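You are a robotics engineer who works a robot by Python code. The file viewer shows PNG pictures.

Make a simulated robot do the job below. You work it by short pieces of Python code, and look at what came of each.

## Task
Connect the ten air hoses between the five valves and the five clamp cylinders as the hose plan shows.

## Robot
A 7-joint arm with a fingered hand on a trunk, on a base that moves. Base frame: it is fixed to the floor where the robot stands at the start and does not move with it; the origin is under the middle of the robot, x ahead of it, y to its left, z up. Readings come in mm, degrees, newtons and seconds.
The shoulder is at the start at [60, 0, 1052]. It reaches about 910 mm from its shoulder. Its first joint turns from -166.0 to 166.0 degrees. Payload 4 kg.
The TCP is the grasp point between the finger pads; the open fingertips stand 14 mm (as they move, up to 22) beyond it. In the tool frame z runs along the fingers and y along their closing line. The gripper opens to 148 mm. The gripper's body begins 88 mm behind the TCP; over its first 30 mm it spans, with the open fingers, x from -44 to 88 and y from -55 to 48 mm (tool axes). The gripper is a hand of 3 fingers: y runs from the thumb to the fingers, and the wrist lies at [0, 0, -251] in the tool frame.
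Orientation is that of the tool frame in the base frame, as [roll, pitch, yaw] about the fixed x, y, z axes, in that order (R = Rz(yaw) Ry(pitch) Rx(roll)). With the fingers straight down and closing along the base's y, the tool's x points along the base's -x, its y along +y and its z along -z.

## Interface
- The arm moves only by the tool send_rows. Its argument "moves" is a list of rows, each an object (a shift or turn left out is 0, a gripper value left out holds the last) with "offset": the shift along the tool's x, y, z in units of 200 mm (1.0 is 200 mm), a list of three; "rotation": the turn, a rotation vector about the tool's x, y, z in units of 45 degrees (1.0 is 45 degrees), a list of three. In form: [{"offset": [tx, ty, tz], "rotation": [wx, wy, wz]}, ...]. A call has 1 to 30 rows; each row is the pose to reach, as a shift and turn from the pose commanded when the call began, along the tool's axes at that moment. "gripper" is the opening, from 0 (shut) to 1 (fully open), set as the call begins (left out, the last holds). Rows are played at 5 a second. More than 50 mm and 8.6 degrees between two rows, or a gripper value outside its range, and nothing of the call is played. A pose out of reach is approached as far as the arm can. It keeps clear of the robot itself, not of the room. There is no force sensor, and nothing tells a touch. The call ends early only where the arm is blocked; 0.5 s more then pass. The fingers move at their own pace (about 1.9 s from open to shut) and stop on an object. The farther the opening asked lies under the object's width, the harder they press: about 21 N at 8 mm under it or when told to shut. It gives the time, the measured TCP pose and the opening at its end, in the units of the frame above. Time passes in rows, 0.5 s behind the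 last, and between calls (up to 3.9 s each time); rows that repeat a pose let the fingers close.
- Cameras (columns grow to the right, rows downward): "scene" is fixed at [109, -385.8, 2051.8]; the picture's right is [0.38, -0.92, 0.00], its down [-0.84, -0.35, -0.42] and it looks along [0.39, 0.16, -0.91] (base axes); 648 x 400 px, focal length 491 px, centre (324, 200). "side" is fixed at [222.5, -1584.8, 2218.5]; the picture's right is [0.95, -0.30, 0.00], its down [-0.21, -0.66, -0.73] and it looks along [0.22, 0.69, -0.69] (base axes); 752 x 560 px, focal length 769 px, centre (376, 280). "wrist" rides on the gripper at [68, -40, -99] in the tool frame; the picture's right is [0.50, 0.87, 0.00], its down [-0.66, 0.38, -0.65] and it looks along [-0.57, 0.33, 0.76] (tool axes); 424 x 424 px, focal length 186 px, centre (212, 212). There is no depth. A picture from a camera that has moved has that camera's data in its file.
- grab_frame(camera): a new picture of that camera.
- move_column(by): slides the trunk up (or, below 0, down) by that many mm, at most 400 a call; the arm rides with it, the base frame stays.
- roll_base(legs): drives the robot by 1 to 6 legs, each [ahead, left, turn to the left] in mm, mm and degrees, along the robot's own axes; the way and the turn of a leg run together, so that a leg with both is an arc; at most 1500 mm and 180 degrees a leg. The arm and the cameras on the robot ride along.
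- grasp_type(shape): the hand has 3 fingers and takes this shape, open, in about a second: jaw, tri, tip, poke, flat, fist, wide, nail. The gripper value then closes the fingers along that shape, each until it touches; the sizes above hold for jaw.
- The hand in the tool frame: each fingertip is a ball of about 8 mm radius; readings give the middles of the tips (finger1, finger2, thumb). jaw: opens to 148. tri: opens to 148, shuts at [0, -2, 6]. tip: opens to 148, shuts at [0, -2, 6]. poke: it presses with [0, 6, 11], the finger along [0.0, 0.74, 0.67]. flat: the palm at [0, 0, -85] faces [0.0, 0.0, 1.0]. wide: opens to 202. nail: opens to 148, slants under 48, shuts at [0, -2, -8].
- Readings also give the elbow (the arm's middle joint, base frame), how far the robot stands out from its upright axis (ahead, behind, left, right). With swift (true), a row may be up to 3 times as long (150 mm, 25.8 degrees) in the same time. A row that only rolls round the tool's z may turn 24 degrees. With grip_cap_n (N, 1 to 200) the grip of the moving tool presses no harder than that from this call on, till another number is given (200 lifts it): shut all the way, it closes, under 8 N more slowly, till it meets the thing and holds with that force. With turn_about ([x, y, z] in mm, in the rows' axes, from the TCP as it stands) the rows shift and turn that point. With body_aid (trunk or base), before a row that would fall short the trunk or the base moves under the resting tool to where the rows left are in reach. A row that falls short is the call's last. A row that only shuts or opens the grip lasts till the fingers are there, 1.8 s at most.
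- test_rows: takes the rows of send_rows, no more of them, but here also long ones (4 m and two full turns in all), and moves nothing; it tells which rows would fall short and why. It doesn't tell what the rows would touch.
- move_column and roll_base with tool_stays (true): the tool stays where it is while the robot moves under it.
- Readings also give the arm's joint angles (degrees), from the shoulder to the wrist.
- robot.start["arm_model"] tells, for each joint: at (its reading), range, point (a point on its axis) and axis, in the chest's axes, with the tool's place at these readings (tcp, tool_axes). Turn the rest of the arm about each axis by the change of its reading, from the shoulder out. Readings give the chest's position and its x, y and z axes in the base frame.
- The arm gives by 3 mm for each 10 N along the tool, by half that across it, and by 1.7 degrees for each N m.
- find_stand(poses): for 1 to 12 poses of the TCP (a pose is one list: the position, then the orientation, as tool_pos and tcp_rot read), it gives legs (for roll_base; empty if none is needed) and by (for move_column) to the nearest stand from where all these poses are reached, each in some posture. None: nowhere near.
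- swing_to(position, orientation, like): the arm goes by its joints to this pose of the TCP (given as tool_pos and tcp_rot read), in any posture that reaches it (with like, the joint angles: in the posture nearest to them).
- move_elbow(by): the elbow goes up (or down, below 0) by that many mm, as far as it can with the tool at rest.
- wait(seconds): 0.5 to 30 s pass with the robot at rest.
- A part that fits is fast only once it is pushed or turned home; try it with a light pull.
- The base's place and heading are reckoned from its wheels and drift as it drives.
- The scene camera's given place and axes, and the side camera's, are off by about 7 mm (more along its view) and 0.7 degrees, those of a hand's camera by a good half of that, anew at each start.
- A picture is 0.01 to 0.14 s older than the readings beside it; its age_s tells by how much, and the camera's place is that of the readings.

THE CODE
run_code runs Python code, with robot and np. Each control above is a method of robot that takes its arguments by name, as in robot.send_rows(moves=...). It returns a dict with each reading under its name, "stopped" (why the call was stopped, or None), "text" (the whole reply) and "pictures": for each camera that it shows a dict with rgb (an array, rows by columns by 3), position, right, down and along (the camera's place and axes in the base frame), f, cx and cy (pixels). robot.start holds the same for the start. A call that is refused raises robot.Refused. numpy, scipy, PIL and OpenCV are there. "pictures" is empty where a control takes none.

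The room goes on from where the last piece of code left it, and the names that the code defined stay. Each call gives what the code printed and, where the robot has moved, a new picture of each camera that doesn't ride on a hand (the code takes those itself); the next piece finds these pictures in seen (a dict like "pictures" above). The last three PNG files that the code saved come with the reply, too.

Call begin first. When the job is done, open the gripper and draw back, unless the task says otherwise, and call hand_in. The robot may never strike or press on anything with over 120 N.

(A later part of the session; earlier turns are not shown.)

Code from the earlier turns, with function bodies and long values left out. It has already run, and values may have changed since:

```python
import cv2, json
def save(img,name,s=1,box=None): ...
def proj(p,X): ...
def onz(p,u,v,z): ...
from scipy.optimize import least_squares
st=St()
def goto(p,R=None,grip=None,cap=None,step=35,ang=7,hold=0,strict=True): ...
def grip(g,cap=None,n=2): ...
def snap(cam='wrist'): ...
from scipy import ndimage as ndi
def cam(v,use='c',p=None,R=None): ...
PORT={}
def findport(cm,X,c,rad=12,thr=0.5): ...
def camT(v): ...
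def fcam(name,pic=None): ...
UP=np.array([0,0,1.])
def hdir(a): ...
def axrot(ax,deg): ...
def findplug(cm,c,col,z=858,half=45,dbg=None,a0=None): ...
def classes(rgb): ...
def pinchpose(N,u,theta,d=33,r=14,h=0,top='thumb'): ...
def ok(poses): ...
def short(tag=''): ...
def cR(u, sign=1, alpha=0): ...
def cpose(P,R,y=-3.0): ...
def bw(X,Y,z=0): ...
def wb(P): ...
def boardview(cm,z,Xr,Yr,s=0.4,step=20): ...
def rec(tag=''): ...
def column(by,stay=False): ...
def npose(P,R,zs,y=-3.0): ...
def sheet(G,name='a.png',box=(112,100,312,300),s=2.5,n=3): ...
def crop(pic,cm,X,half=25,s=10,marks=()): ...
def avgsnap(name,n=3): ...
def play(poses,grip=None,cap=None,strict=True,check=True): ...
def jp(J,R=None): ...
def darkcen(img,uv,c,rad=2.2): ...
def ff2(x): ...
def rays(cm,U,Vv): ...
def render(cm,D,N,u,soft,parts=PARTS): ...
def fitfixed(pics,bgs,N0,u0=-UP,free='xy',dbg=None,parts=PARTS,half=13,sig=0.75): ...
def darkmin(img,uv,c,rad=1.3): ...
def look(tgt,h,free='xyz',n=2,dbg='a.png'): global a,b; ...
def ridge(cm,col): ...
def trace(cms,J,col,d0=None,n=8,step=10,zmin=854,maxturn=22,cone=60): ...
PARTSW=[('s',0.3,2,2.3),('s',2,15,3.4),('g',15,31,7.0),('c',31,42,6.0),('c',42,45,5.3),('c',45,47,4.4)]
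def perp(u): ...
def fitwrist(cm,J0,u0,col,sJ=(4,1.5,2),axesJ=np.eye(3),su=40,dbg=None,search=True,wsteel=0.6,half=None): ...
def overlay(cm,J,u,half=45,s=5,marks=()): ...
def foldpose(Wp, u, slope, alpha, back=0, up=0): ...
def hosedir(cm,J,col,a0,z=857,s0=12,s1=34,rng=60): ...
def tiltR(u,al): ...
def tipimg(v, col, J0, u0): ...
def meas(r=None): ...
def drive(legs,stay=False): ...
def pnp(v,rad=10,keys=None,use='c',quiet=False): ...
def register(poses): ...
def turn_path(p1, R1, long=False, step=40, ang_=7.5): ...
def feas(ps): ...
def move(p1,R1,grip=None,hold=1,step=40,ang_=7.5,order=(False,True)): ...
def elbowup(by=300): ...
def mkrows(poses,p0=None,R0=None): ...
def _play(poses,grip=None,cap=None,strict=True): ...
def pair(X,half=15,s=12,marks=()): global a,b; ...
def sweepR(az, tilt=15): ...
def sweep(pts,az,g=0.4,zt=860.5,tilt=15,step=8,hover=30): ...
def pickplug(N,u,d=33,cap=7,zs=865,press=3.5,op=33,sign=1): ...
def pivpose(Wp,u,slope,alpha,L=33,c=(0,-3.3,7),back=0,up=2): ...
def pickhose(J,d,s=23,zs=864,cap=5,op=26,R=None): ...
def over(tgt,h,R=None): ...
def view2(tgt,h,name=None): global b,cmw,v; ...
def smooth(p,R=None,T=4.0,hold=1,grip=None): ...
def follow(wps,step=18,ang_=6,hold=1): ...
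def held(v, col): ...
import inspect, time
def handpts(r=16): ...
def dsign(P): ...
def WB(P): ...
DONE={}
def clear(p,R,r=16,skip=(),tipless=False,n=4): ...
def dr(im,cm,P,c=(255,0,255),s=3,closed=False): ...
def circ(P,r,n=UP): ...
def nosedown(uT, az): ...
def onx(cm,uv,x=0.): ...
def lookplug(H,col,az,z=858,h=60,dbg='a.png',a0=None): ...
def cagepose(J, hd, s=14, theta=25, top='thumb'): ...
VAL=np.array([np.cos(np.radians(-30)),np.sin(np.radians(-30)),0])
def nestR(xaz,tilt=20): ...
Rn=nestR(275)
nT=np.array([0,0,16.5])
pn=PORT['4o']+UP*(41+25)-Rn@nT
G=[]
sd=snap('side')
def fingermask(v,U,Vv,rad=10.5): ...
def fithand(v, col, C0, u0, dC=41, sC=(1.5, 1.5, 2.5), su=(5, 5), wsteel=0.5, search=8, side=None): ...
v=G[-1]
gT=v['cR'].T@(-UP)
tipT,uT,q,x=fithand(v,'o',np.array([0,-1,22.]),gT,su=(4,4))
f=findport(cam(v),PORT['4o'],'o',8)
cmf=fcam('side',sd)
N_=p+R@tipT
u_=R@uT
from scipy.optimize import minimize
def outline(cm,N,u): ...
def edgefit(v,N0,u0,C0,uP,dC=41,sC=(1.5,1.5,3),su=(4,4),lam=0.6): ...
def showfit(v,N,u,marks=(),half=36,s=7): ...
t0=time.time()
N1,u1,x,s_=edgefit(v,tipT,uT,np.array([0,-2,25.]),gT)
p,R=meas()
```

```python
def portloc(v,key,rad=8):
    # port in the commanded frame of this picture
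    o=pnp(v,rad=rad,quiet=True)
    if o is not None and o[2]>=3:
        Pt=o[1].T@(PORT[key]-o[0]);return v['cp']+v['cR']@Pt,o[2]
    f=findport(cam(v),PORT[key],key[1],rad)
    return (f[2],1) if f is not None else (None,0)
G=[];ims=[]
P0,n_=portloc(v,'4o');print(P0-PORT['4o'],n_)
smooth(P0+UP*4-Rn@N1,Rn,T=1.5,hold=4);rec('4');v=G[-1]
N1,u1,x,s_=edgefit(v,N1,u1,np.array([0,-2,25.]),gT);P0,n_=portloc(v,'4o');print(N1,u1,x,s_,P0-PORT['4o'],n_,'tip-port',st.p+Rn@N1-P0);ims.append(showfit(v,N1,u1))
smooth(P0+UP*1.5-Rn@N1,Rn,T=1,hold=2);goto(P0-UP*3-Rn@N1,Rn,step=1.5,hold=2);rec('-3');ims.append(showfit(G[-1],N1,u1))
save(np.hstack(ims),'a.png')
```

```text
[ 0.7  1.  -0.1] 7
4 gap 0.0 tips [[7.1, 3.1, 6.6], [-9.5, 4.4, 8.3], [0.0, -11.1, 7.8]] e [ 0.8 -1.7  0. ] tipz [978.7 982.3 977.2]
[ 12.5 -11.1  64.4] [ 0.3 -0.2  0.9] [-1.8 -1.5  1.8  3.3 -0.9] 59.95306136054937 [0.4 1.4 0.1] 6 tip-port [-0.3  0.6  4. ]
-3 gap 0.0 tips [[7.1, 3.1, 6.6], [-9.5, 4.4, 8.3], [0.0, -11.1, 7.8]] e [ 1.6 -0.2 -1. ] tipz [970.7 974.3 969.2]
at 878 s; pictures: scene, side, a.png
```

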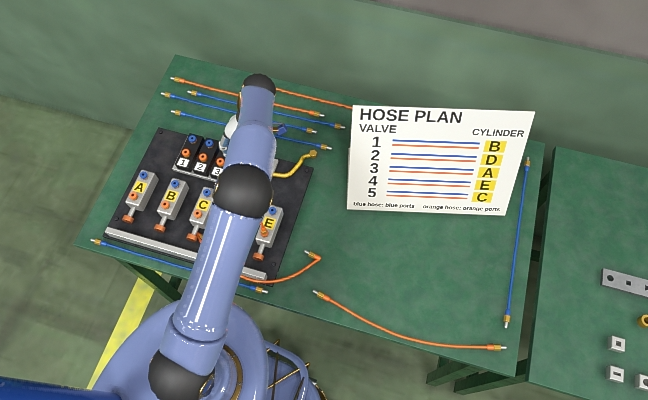

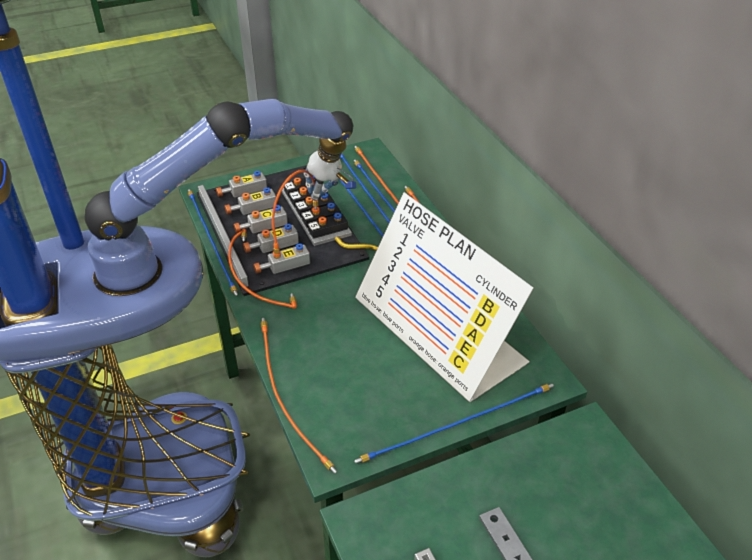

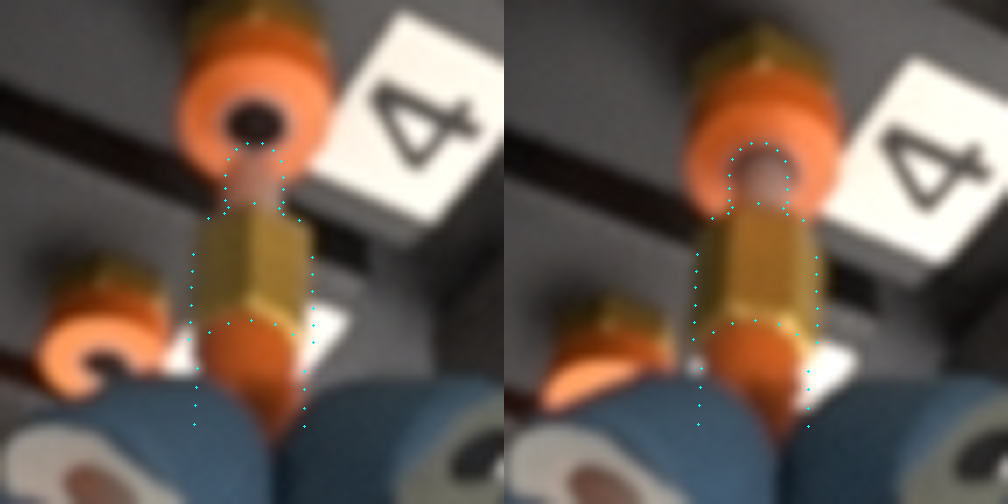

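```python
G=[]
def nestpose(P0,R,depth,nT): return P0+UP*(41-depth)-R@np.asarray(nT,float)
goto(st.p-UP*1.5,Rn,step=1.5,hold=1);rec('-4.5')
grip(8.0/148,n=3);rec('loose')
pa=st.p.copy();pb=nestpose(P0,Rn,4.5,[0,0,13]);print(pb-pa)
for f in(0.33,0.66,1.0): goto(pa+(pb-pa)*f,Rn,step=1.5,hold=1);rec(str(f))
sheet(G,box=(172,125,252,225),s=3.3,n=5)
```

```text
-4.5 gap 0.0 tips [[7.1, 3.1, 6.6], [-9.5, 4.4, 8.3], [0.0, -11.1, 7.8]] e [ 0.3 -0.2 -0.4] tipz [969.8 973.4 968.3]
loose gap 10.3 tips [[6.4, 3.7, 3.4], [-8.8, 5.0, 4.5], [0.4, -10.3, 4.5]] e [ 0.3 -0.3 -0.8] tipz [972.8 976.4 971.1]
[  1.5   3.7 -13. ]
0.33 gap 6.7 tips [[8.0, 5.2, 5.7], [-9.6, 6.5, 5.7], [0.8, -12.0, 6.2]] e [1.1 0.  0.4] tipz [967.3 972.7 966. ]
0.66 gap 7.2 tips [[9.4, 5.2, 4.9], [-9.8, 6.3, 5.6], [0.8, -12.0, 6.2]] e [0.6 0.  0.1] tipz [963.  968.3 961.4]
1.0 gap 7.8 tips [[9.4, 5.2, 4.9], [-11.4, 5.9, 5.8], [0.8, -12.0, 6.2]] e [0.3 0.2 4.4] tipz [962.9 968.4 961.3]
at 885 s; pictures: scene, side, a.png
```

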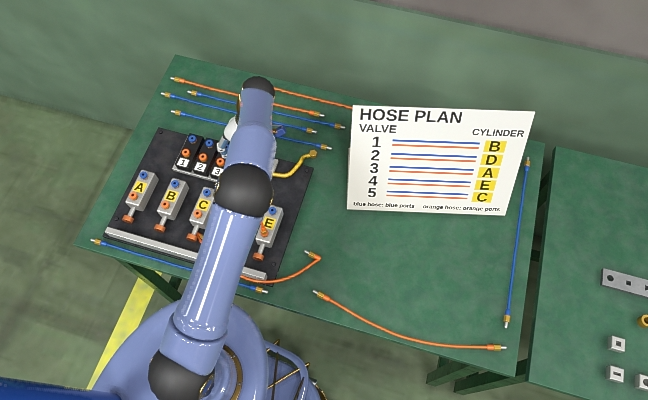

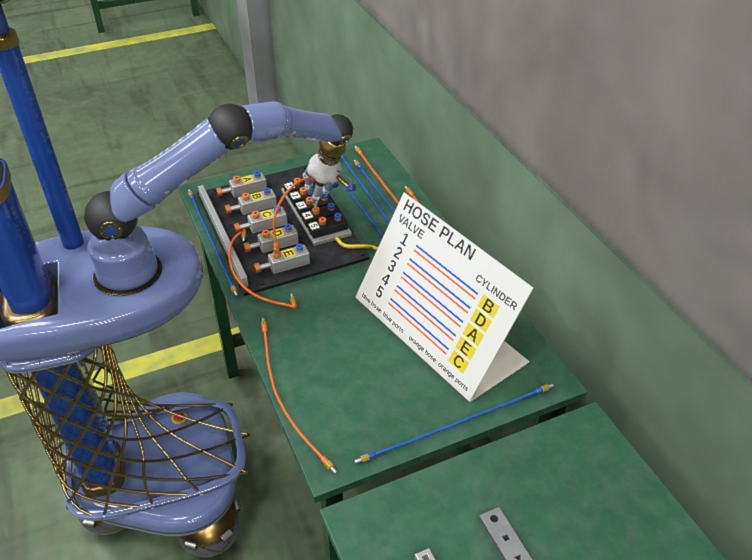

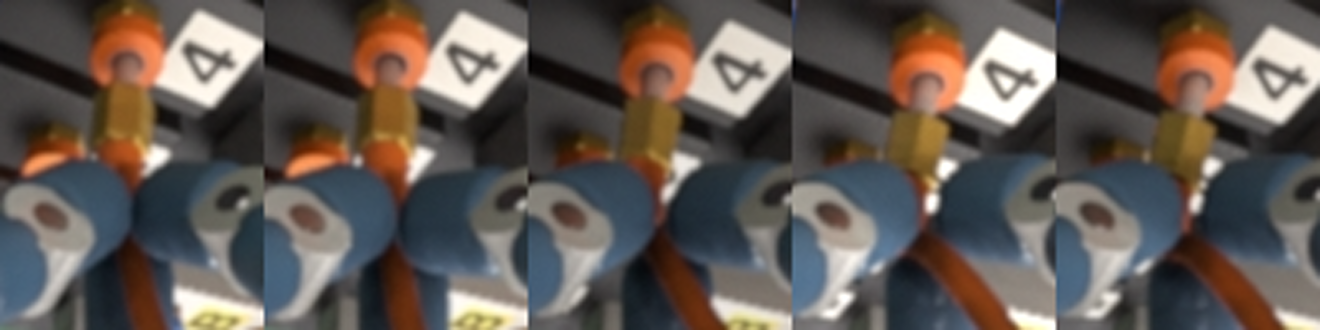

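```python
G=[];goto(st.p+UP*3.5,Rn,step=2,hold=2);rec('ease');v=G[-1]
Pc,n_=portloc(v,'4o');Pt=v['cR'].T@(Pc-v['cp']);gT=v['cR'].T@(-UP);print(Pt,n_)
best=None
for a_ in(-25,-15,-5):
    u0=axrot(np.cross([0,0,1.],VAL),-a_)@gT;N0=Pt+gT*0.5+u0*3.5
    r=edgefit(v,N0,u0,Pt+gT*0.5,u0,dC=3.5,sC=(.7,.7,1.5),su=(15,15))
    print(r[0],r[1],r[3])
    if best is None or r[3]>best[3]: best=r
N2,u2=best[:2];print('ball',N2-u2*41,'u world',Rn@u2)
sd=snap('side');cmf=fcam('side',sd);p,R=meas()
save(np.hstack([showfit(v,N2,u2,half=40,s=6),overlay(cmf,p+R@(N2-u2*45),R@u2,half=20,s=12)]),'a.png')
save(v['rgb'],'b.png',5,box=(132,110,292,270))
```

```text
ease gap 7.2 tips [[9.4, 5.2, 4.9], [-9.8, 6.4, 5.6], [0.8, -12.0, 6.2]] e [ 1.3 -0.1  1.5] tipz [963.5 968.8 961.9]
[12.8 -7.1 51. ] 5
[15.2 -6.8 54.3] [ 0.6 -0.1  0.8] 50.072158114185946
[14.4 -8.6 54. ] [ 0.5 -0.3  0.8] 46.781938127420624
[14.4 -8.1 54.2] [ 0.5 -0.2  0.9] 50.87643319681806
ball [-5.3 -1.2 18.9] u world [ 0.  -0.2 -1. ]
at 886 s; pictures: scene, side, a.png, b.png
```

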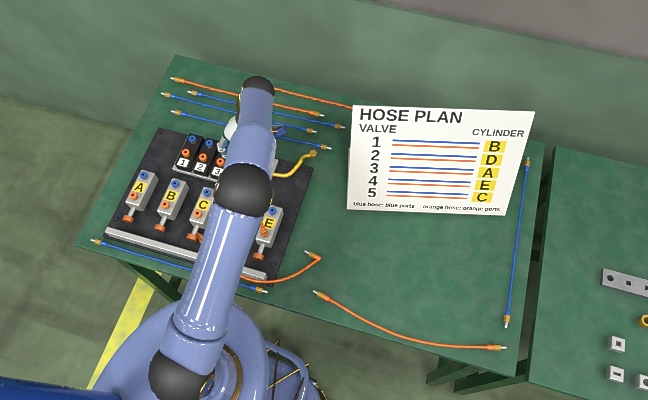

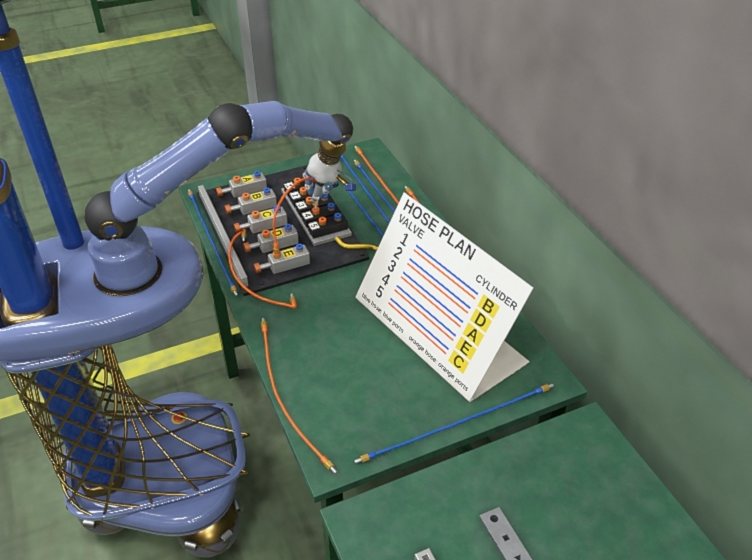

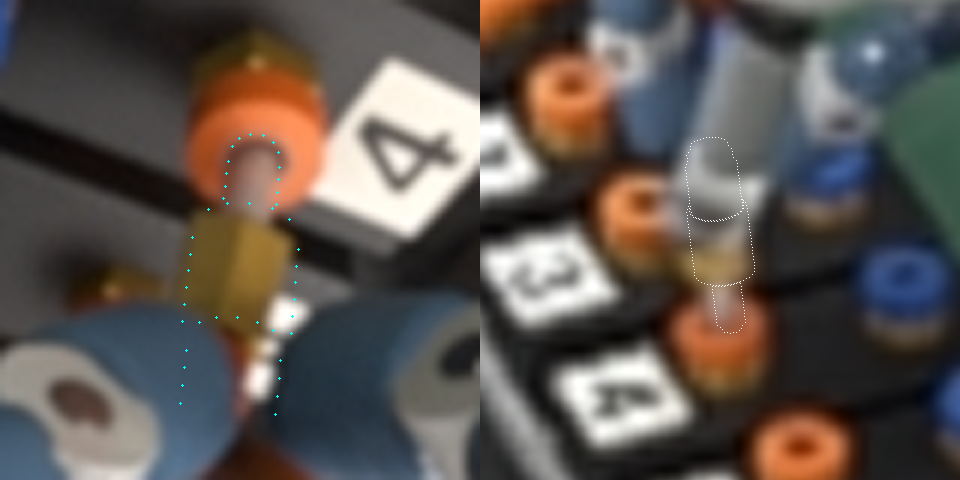

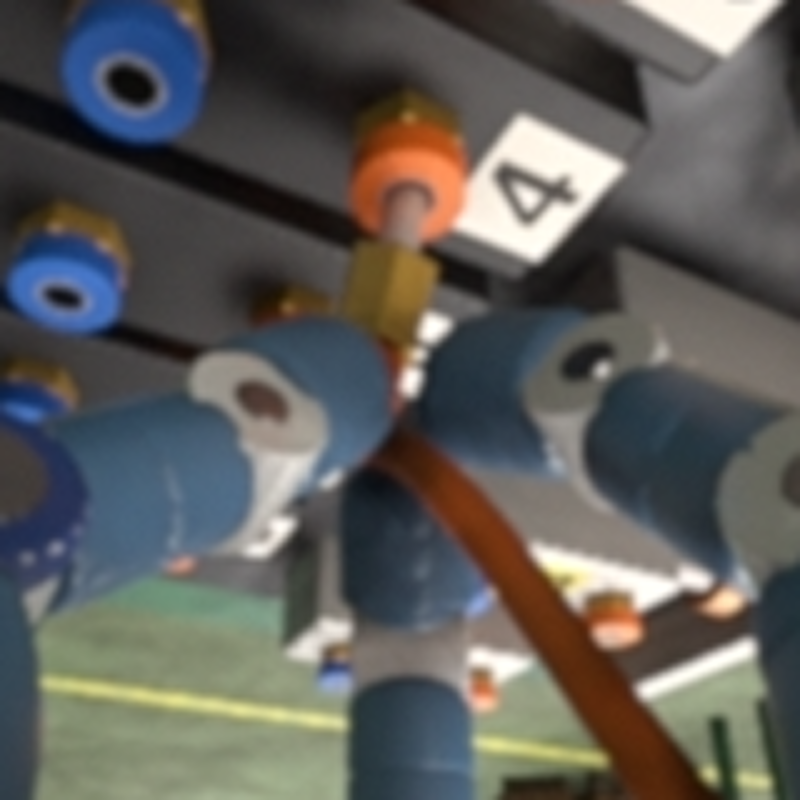

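```python
def leanfit(v,key,depth=4,rng=24,dC=3.5):
    Pc,n_=portloc(v,key);Pt=v['cR'].T@(Pc-v['cp']);gT=v['cR'].T@(-UP);cm=camT(v)
    I=np.log(v['rgb'].astype(np.float32)+25);Is=ndi.gaussian_filter(I,(1.0,1.0,0));gy,gx=np.gradient(Is,axis=(0,1));K=classes(v['rgb'])
    w1=np.cross([0,1,0.],gT);w1/=np.linalg.norm(w1);w2=np.cross(gT,w1);C=[]
    for dp in(depth-1.5,depth,depth+1.5):
      for a_ in np.arange(-rng,rng+1,2.):
        for b_ in np.arange(-rng,rng+1,2.):
            u=gT+w1*np.tan(np.radians(a_))+w2*np.tan(np.radians(b_));u/=np.linalg.norm(u);N=Pt+u*dp
            uv,dn,W=outline(cm,N,u);co=[uv[:,1],uv[:,0]];W=W*fingermask(v,uv[:,0],uv[:,1],rad=11)
            g=np.stack([ndi.map_coordinates(gx[...,c],co,order=1)*dn[:,0]+ndi.map_coordinates(gy[...,c],co,order=1)*dn[:,1] for c in range(3)],1)
            g=np.linalg.norm(g-0.5*g.mean(1,keepdims=True),axis=1)*1.8
            C.append(((W*(np.log(1+g/0.06)-0.6)).sum(),N,u))
    _,N,u=max(C,key=lambda c:c[0])
    N,u,x,s_=edgefit(v,N,u,N-u*dC,u,dC=dC,sC=(.7,.7,1.2),su=(6,6))
    return N,u,Pc,Pt
G=[];grip(0,cap=12,n=4);rec('shut');v=G[-1]
t0=time.time();N2,u2,Pc,Pt=leanfit(v,'4o');print(time.time()-t0,'tip-port',Rn@(N2-Pt),'ball',N2-u2*41,'u world',Rn@u2*41)
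sd=snap('side');cmf=fcam('side',sd);p,R=meas()
save(np.hstack([showfit(v,N2,u2,half=40,s=6),overlay(cmf,p+R@(N2-u2*45),R@u2,half=20,s=12)]),'a.png')
```

```text
shut gap 5.3 tips [[7.3, 4.5, 5.2], [-8.8, 6.2, 5.8], [0.7, -9.5, 5.2]] e [-1.1 -0.7  1.2] tipz [963.4 968.  963. ]
11.822832107543945 tip-port [-1.7  1.4 -5.1] ball [10.2 -9.9 16.2] u world [-11.1   7.7 -38.7]
at 887 s; pictures: scene, side, a.png
```

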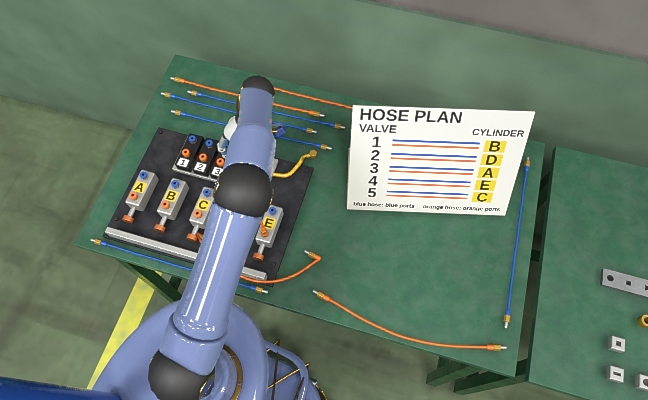

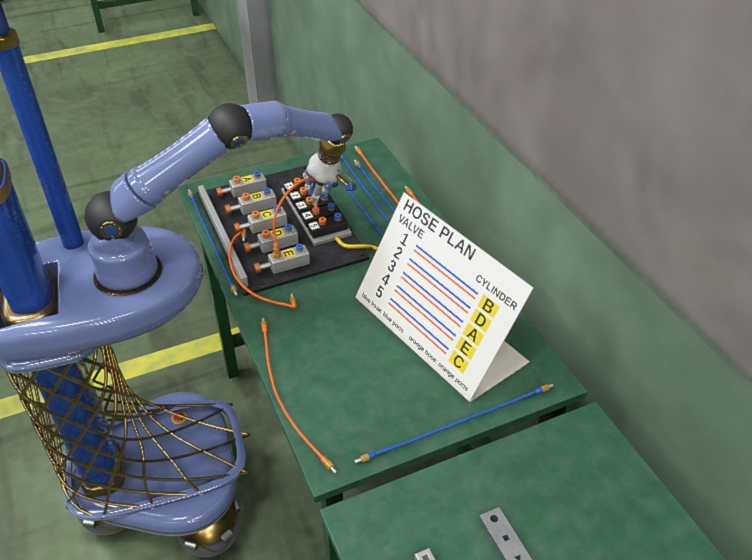

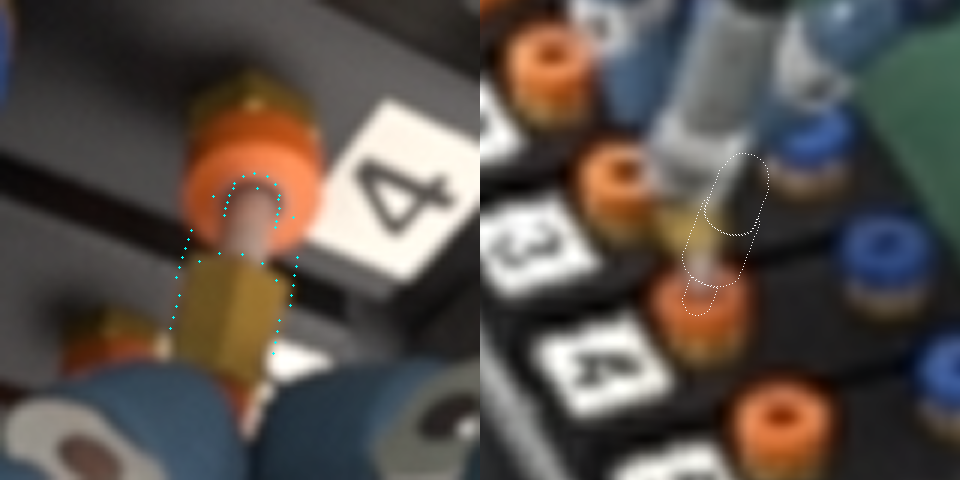

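```python
def cls2(rgb):
    a=ndi.gaussian_filter(rgb.astype(np.float32),(.5,.5,0))+2;R_,G_,B_=a[...,0],a[...,1],a[...,2];sg=lambda x:1/(1+np.exp(-np.clip(x,-30,30)))
    hue=(G_-B_)/np.maximum(R_-B_,1);warm=sg(((R_-B_)/R_-0.27)/0.04)
    return dict(g=warm*sg((hue-0.54)/0.04)*sg((1.12-hue)/0.05),o=sg(((R_-B_)/R_-0.42)/0.05)*sg((0.52-hue)/0.04),b=sg(((B_-R_)/B_-0.52)/0.04)*sg((0.70-G_/B_)/0.02))
class Scorer:
    def __init__(s,v,col,cm=None,mask=True):
        s.v=v;s.cm=cm or camT(v);s.col=col;I=np.log(v['rgb'].astype(np.float32)+25);s.gr={}
        for sg in(1.2,0.7):
            gy,gx=np.gradient(ndi.gaussian_filter(I,(sg,sg,0)),axis=(0,1));f=lambda g:(g-0.5*g.mean(2,keepdims=True))*(sg+.8);s.gr[sg]=np.concatenate([f(gx),f(gy)],2).astype(np.float32)
        K=cls2(v['rgb']);U,Vv=np.meshgrid(np.arange(424.),np.arange(424.))
        FM=fingermask(v,U,Vv,rad=10.5) if mask else np.ones((424,424))
        s.K=np.stack([K['g'],K[col],FM],2).astype(np.float32)
        E=[(d,r*t,0,t,0,w) for d,r,w in[(d,3.5,1.5) for d in(4,6.5,9)]+[(d,6.9,1) for d in(16.5,19,21.5,24,26.5,29)]+[(d,5.7,1) for d in(33,35.5,38,40.5)] for t in(1,-1)]
        E+=[(d,r*np.sin(t),r*np.cos(t),np.sin(t)*.6,np.cos(t),1) for d,r in((15,6.8),(31,5.8)) for t in np.radians([-50,-25,0,25,50])]
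        s.E=np.array(E);s.T=np.radians([-65,-40,-15,15,40,65])
        s.Rg=np.array([(d,r*np.sin(t),r*np.cos(t),k) for ds,r,k in(((16.7,20,23,26,29),6.8,0),((33,36,39),5.8,1),((5,8,11),3.5,2)) for d in ds for t in np.radians([-40,0,40])])
    def samp(s,A,uv):
        sh=uv.shape[:-1];uv=uv.reshape(-1,2).astype(np.float32);x=np.clip(uv[:,0],0,422.99);y=np.clip(uv[:,1],0,422.99);i=x.astype(int);j=y.astype(int);fx=(x-i)[:,None];fy=(y-j)[:,None]
        return ((A[j,i]*(1-fx)+A[j,i+1]*fx)*(1-fy)+(A[j+1,i]*(1-fx)+A[j+1,i+1]*fx)*fy).reshape(*sh,-1)
    def geo(s,N,u):
        cm=s.cm;nz=lambda a:a/np.linalg.norm(a,axis=-1,keepdims=True)
        w=nz(N-u*20-cm['position']);n=nz(np.cross(u,w));m=np.cross(u,n);m=m*-np.sign((m*w).sum(-1,keepdims=True));a=nz(u-w*(u*w).sum(-1,keepdims=True))
        N,u,n,m,a=[q[:,None] for q in(N,u,n,m,a)];E=s.E[None,:,:,None]
        P=N-u*E[:,:,0]+n*E[:,:,1]+m*E[:,:,2];Nn=n*E[:,:,3]+a*E[:,:,4]
        e=a*np.cos(s.T)[None,:,None]+n*np.sin(s.T)[None,:,None];P=np.concatenate([P,N-u*3.5+3.5*e],1);Nn=np.concatenate([Nn,e],1)
        uv=proj(cm,P);dn=nz(proj(cm,P+.3*Nn)-uv);Q=s.Rg[None,:,:,None]
        return uv,dn,proj(cm,N-u*Q[:,:,0]+n*Q[:,:,1]+m*Q[:,:,2])
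    def __call__(s,N,u,sg=1.2,tip=True):
        uv,dn,ur=s.geo(np.atleast_2d(N),np.atleast_2d(u));g=s.samp(s.gr[sg],uv);g=np.linalg.norm(g[...,:3]*dn[...,:1]+g[...,3:]*dn[...,1:],axis=-1)
        W=np.r_[s.E[:,5],np.full(6,1.5 if tip else 0)]*s.samp(s.K,uv)[...,2];k=s.samp(s.K,ur);kk=s.Rg[:,3]
        reg=np.where(kk==0,2*k[...,0]-1,np.where(kk==1,2*k[...,1]-1,-k[...,0]))*k[...,2]
        return (W*(np.log(1+g/0.06)-0.5)).sum(1)+0.9*reg.sum(1)
    def fit(s,C0,uP,dC,sC,su,tip=True,lam=0.6,n=3000,axes=np.eye(3)):
        C0=np.asarray(C0,float);uP=np.asarray(uP,float)/np.linalg.norm(uP);w1=np.cross([0.01,1,0.02],uP);w1/=np.linalg.norm(w1);w2=np.cross(uP,w1);S=np.r_[sC,su].astype(float)
        def pose(X):
            u=uP+w1*np.tan(np.radians(X[:,3:4]))+w2*np.tan(np.radians(X[:,4:5]));u/=np.linalg.norm(u,axis=1,keepdims=True);return C0+X[:,:3]@np.asarray(axes).T+u*dC,u
        rg=np.random.default_rng(0);X=rg.normal(size=(n,5))*S*1.3
        for it,sg in enumerate((1.2,1.2,1.2,0.7,0.7,0.7,0.7)):
            sc=s(*pose(X),sg,tip)-lam*.5*((X/S)**2).sum(1);o=np.argsort(-sc);B=X[o[:40]];best=X[o[0]],sc[o[0]]
            Cv=np.cov(B.T)*0.35+np.diag((S*0.03)**2);X=np.vstack([B,B[rg.integers(0,40,900)]+rg.multivariate_normal(np.zeros(5),Cv,900)])
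        x=B[:15].mean(0);N,u=pose(x[None]);return N[0],u[0],x,best[1]
    def show(s,N,u,half=36,k=7):
        c=np.round(proj(s.cm,N-u*16)).astype(int);c=np.clip(c,half,424-half);im=cv2.resize(s.v['rgb'][c[1]-half:c[1]+half,c[0]-half:c[0]+half],None,fx=k,fy=k,interpolation=cv2.INTER_CUBIC)
        for a_ in (s.geo(N[None],u[None])[0][0]-c+half+.5)*k: cv2.circle(im,(int(a_[0]),int(a_[1])),1,(0,255,255),-1)
        return im
t0=time.time();S_=Scorer(v,'o');gT=Rn.T@(-UP)
N2,u2,x,s_=S_.fit(Pt+gT*0,gT,3.5,(.6,.6,1.5),(12,12),tip=False,axes=Rn.T)
print(time.time()-t0,x,s_,'tip-port',Rn@(N2-Pt),'ball',N2-u2*41,'u world',Rn@u2*41)
save(np.hstack([S_.show(N2,u2,half=40,k=6),overlay(cmf,p+R@(N2-u2*45),R@u2,half=20,s=12)]),'a.png')
```

```text
0.852583646774292 [-0.4  0.3  1.6 13.9  6.4] 32.740402550780516 tip-port [-0.7 -0.5 -1.8] ball [-6.6 -4.3 18.1] u world [ -3.3 -10.2 -39.6]
at 887 s; pictures: a.png
```

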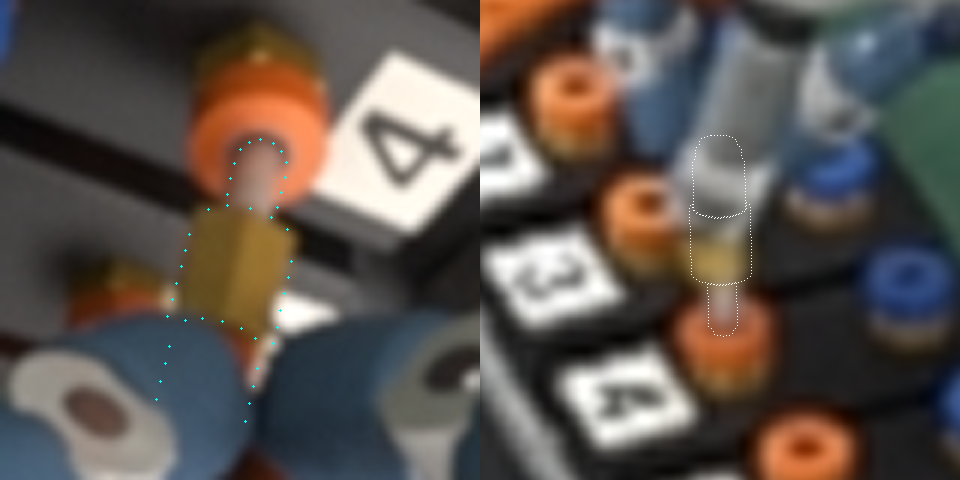

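```python
ims=[];G=[]
def lean(key,depth,u0=None,su=10,tag=''):
    rec(tag);v=G[-1];Pc,n_=portloc(v,key)
    if Pc is None: Pc=st.Pc
    st.Pc=Pc;Rc=v['cR'];Pt=Rc.T@(Pc-v['cp']);gT=Rc.T@(-UP);S_=Scorer(v,key[1])
    N,u,x,s_=S_.fit(Pt+gT*(depth-3.5),gT if u0 is None else u0,3.5,(.6,.6,2.5),(su,su),tip=False,axes=Rc.T)
    ims.append(S_.show(N,u,half=34,k=5));off=Rc@(N-u*41-Pt);dp=-(Rc@(N-Pt))[2]
    print('   depth %.1f'%dp,'ball off',off[:2],'ballT',N-u*41,'score %.0f'%s_,n_);return dp,off*[1,1,0],N,u
goto(st.p+np.array([-2.6,-9.7,1.0]),Rn,step=2,hold=2)
dp,off,N2,u2=lean('4o',3)
goto(st.p-off*0.8-UP*3,Rn,step=1.5,hold=2)
dp,off,N2,u2=lean('4o',5)
save(np.hstack(ims),'a.png')
```

```text
gap 5.7 tips [[7.3, 4.5, 5.2], [-8.1, 6.8, 6.6], [0.7, -9.5, 5.2]] e [-1.3 -0.1  0.7] tipz [963.9 967.6 963.5]
   depth 4.2 ball off [-2.6  2.4] ballT [-9.3 -2.5 21.4] score 25 5
 gap 6.1 tips [[7.3, 4.5, 5.2], [-8.1, 6.8, 6.6], [0.7, -9.5, 5.2]] e [ 0.2 -0.   0.4] tipz [960.6 964.3 960.2]
   depth 7.5 ball off [-1.5 -1.3] ballT [-7.4 -1.1 20.7] score 25 5
at 890 s; pictures: scene, side, a.png
```

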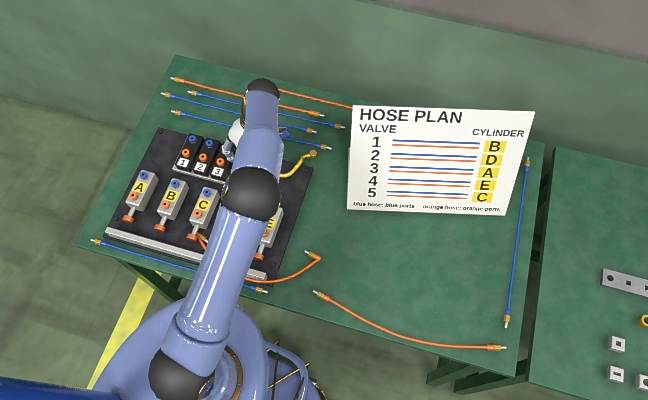

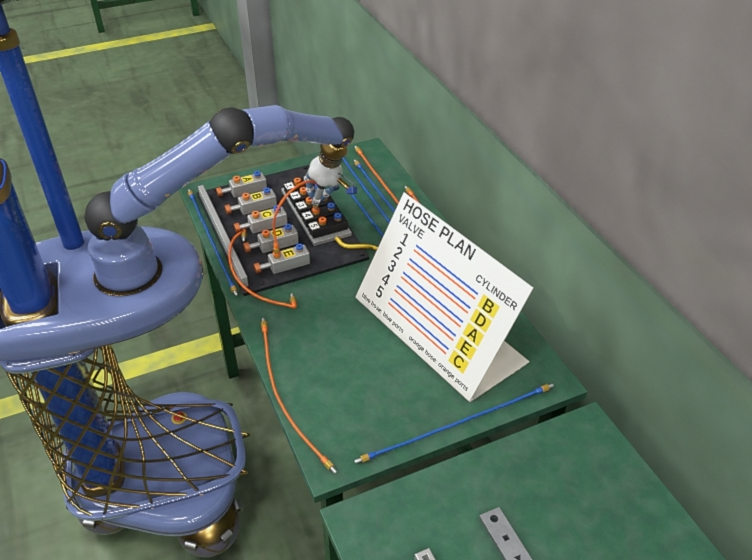

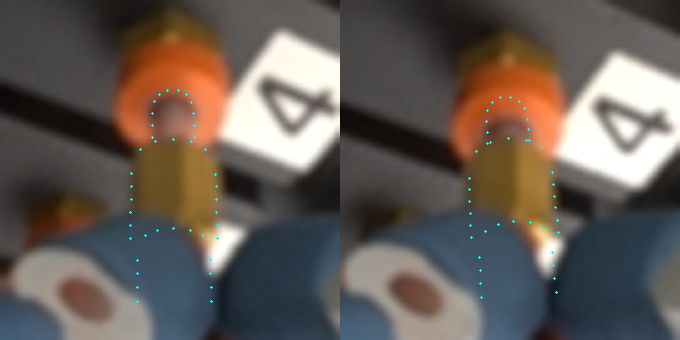

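```python
ims=[];G=[]
for i in range(4):
    goto(st.p-UP*3,Rn,step=1.5,hold=1);dp,off,N2,u2=lean('4o',min(15,dp+2),su=4)
save(np.hstack(ims),'a.png')
```

```text
gap 6.1 tips [[7.3, 4.5, 5.2], [-8.1, 6.8, 6.6], [0.7, -9.5, 5.2]] e [-0.4 -0.2  1.8] tipz [959.  962.7 958.6]
   depth 8.6 ball off [-1.1 -1.3] ballT [-8.1 -1.1 20.3] score 23 5
 gap 6.1 tips [[7.3, 4.5, 5.2], [-8.1, 6.8, 6.6], [0.7, -9.5, 5.2]] e [ 0.4 -0.7  3.9] tipz [958.1 961.8 957.7]
   depth 8.9 ball off [-0.1 -2.3] ballT [-7.5 -1.9 19.1] score 21 5
 gap 6.1 tips [[7.3, 4.5, 5.2], [-8.9, 6.3, 6.4], [0.7, -9.5, 5.2]] e [-0.7 -1.4  5.1] tipz [956.3 960.4 955.9]
   depth 10.1 ball off [-1.1 -2.4] ballT [-7.5 -1.4 19.4] score 20 5
 gap 6.2 tips [[7.3, 4.5, 5.2], [-8.9, 6.3, 6.4], [0.7, -9.5, 5.2]] e [-0.1 -1.3  4.2] tipz [952.4 956.5 952. ]
   depth 12.8 ball off [ 0.8 -3.8] ballT [-6.6 -2.6 17.3] score 12 5
at 892 s; pictures: scene, side, a.png
```

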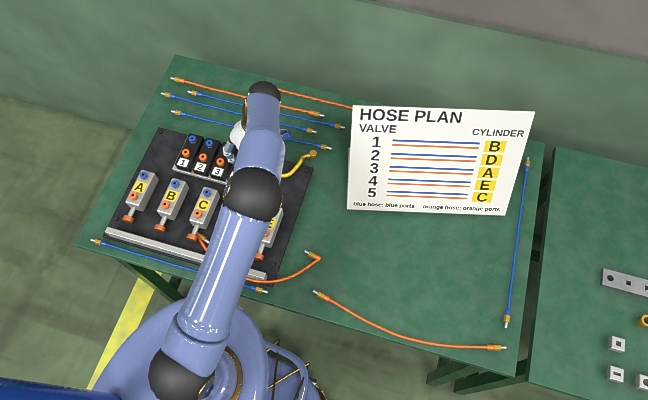

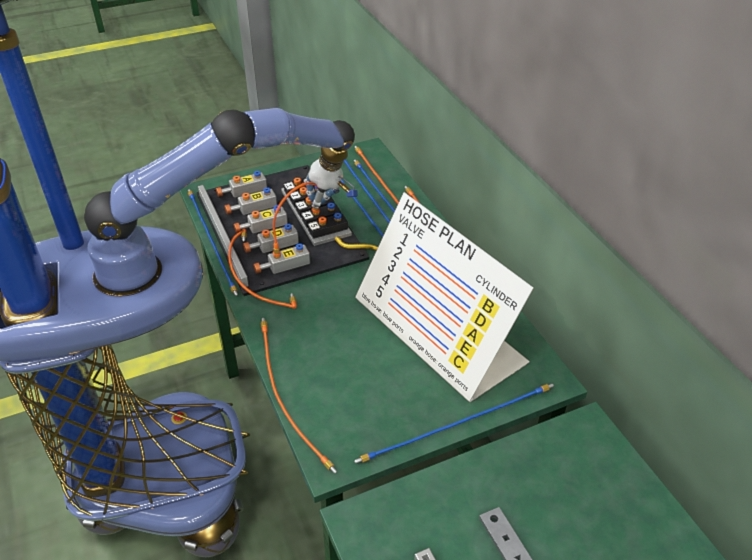

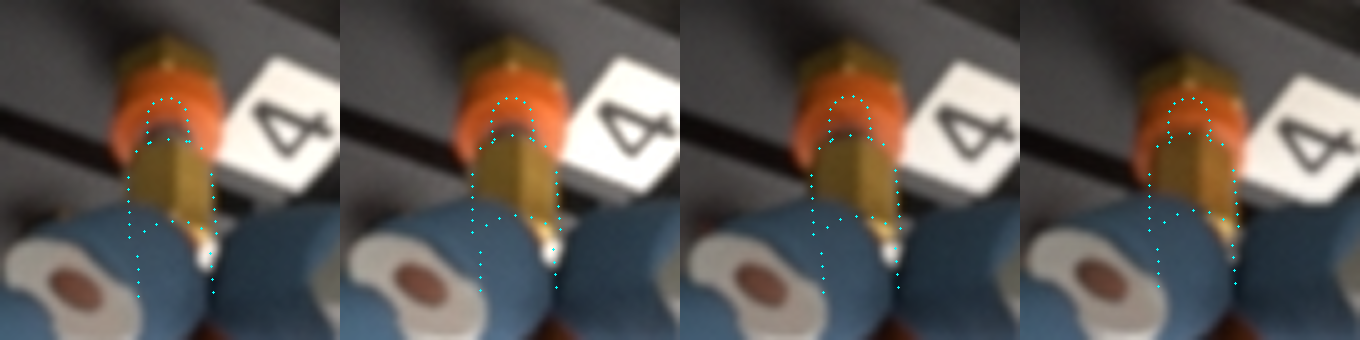

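```python
ims=[];G=[]
for dz in(-2,8,5,3):
    goto(st.p+UP*dz,Rn,step=1.5,hold=1);dp,off,N2,u2=lean('4o',14,su=2)
save(np.hstack(ims),'a.png')
```

```text
gap 6.1 tips [[7.3, 4.5, 5.2], [-8.6, 6.2, 4.8], [0.7, -9.5, 5.2]] e [-0.2 -1.4  6.1] tipz [952.3 957.8 951.9]
   depth 13.8 ball off [-0.7 -1.2] ballT [-9.  -1.6 18.9] score 11 5
 gap 5.8 tips [[7.3, 4.5, 5.2], [-7.6, 6.0, 5.8], [0.7, -9.5, 5.2]] e [ 0.3 -0.2  0.9] tipz [955.1 959.3 954.7]
   depth 14.1 ball off [-1.  -0.3] ballT [-8.  -1.4 21.9] score 18 5
 gap 3.3 tips [[7.3, 4.5, 5.2], [-7.6, 6.0, 5.8], [0.0, -9.7, 5.9]] e [ 0.3  1.2 -1. ] tipz [958.2 962.4 957.3]
   depth 14.5 ball off [-0.2 -0.9] ballT [-5.9 -3.5 25.2] score 26 5
 gap 2.9 tips [[5.9, 4.5, 5.0], [-7.5, 6.6, 6.1], [0.0, -9.7, 5.9]] e [-0.1 -0.9 -1.9] tipz [960.9 964.3 959.4]
   depth 14.7 ball off [-0.2 -0.9] ballT [-4.8 -3.9 27.1] score 30 5
at 897 s; pictures: scene, side, a.png
```

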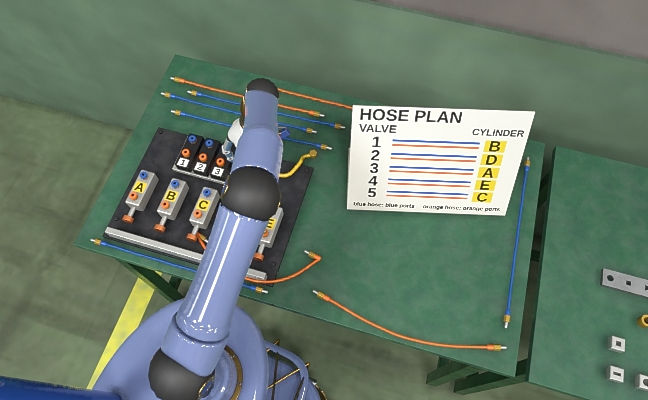

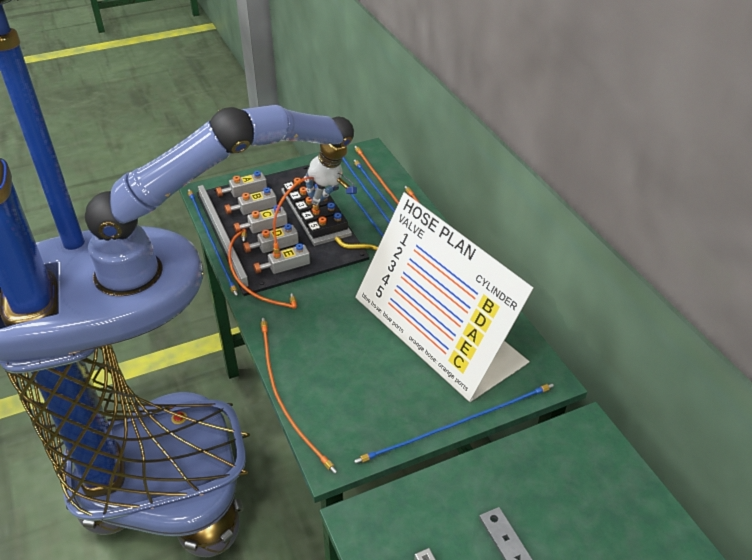

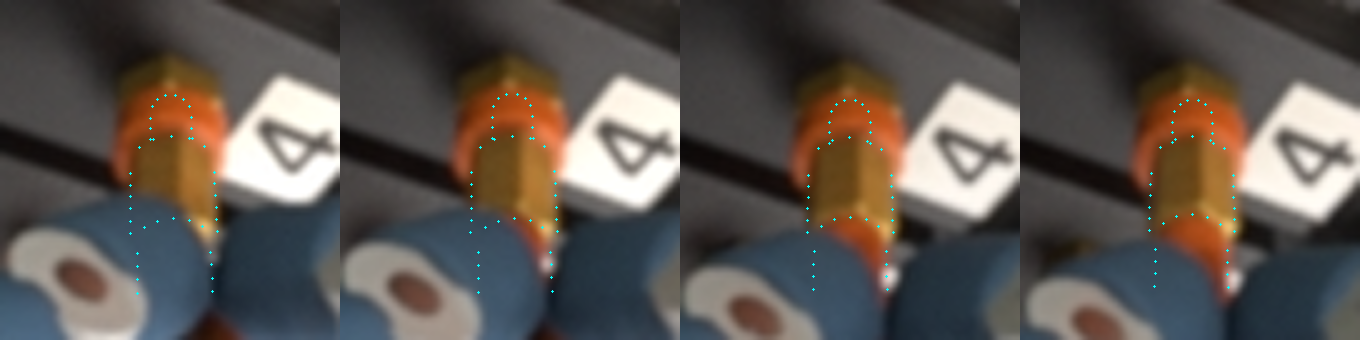

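```python
DONE['4o']=1;G=[]
grip(0.22,n=4)
w=-Rn[:,2]
goto(st.p+w*30+Rn@np.array([0,-10,0.]),Rn,step=8,hold=1);rec('a')
goto(st.p+w*60+Rn@np.array([0,-25,0.]),Rn,step=15,hold=1);rec('b')
goto(st.p+UP*90+np.array([0,-40,0]),Rn,step=25,hold=2);rec('c')
sheet(G,box=(0,0,424,424),s=1.1,n=3)
sd=snap('side');save(sd['rgb'],'b.png',4,box=(190,130,420,350))
```

```text
a gap 32.8 tips [[21.0, 12.4, 6.2], [-21.5, 12.6, 5.7], [0.2, -24.7, 5.8]] e [-0.6  0.2 -1. ] tipz [984.1 997.2 984.2]
b gap 32.8 tips [[21.0, 12.4, 6.2], [-21.5, 12.6, 5.7], [0.2, -24.7, 5.8]] e [-0.4  1.8  1.2] tipz [1038.4 1051.5 1038.5]
c gap 32.8 tips [[21.0, 12.4, 6.2], [-21.5, 12.6, 5.7], [0.2, -24.7, 5.8]] e [-0.1 -0.1  0.6] tipz [1127.8 1140.9 1127.9]
at 903 s; pictures: scene, side, a.png, b.png
```

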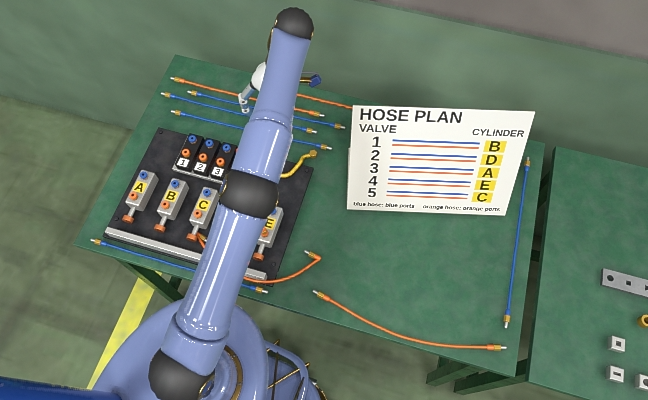

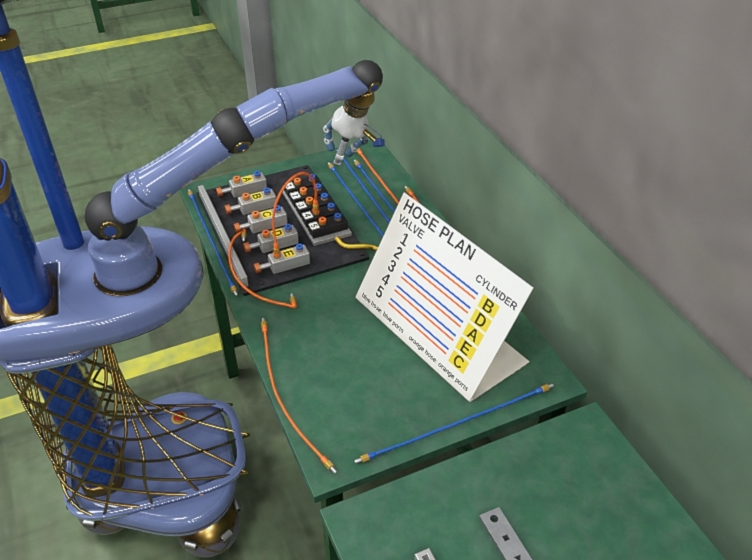

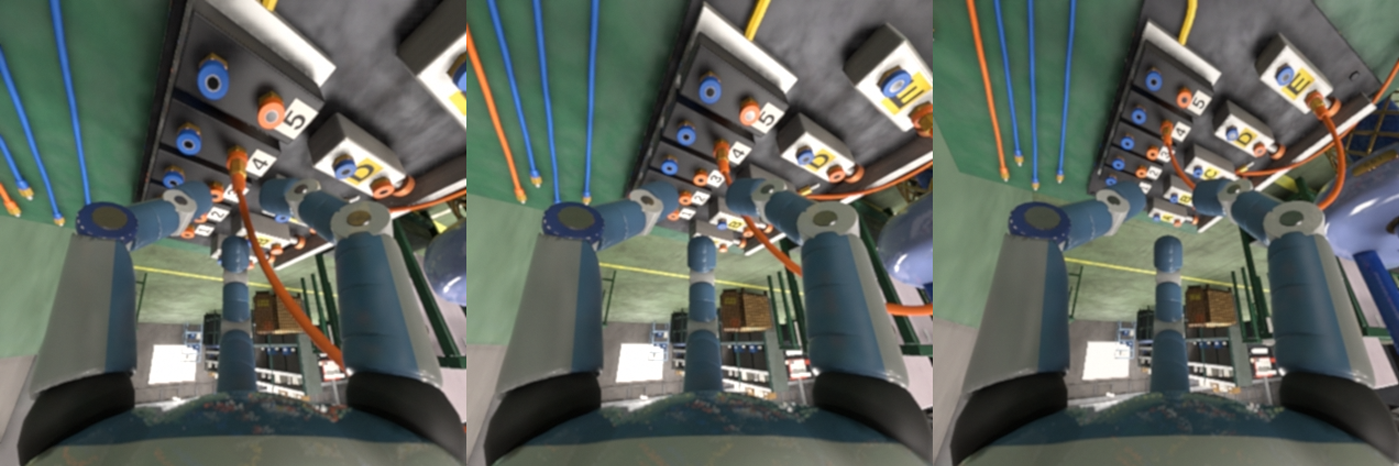

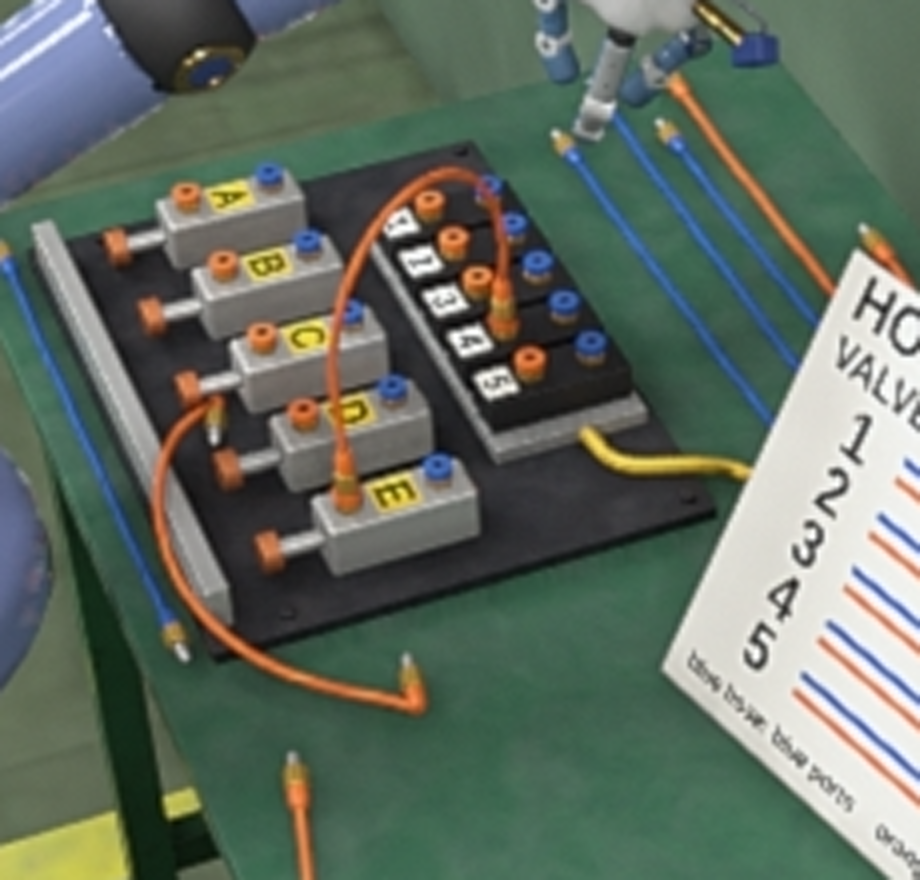

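```python
move(np.array([520,-300,1180.]),cR(hdir(200),1));move(np.array([440,-330,1150.]),cR(hdir(150),1));print(st.last['joint angles'])
sc=snap('scene');sd=snap('side');cs=fcam('scene',sc);cd=fcam('side',sd)
for z in(900,950,1000): print(z,onz(cd,203,266,z),onz(cd,190,232,z),onz(cd,185,300,z))
im=boardview(cs,855,(-420,420),(-900,400),s=1.0,step=50);save(im,'a.png',1.1)
save(sd['rgb'],'b.png',1.6)
```

```text
[34.3, 11.9, 5.6, 98.1, -1.2, 70.0, -88.2]
900 [247.2 -52.9 900. ] [233.6  94.  900. ] [ 187.5 -163.9  900. ]
950 [ 246.3 -110.7  950. ] [233.2  30.6 950. ] [ 188.9 -217.5  950. ]
1000 [ 245.5 -168.5 1000. ] [ 232.9  -32.8 1000. ] [ 190.3 -271.1 1000. ]
at 908 s; pictures: scene, side, a.png, b.png
```

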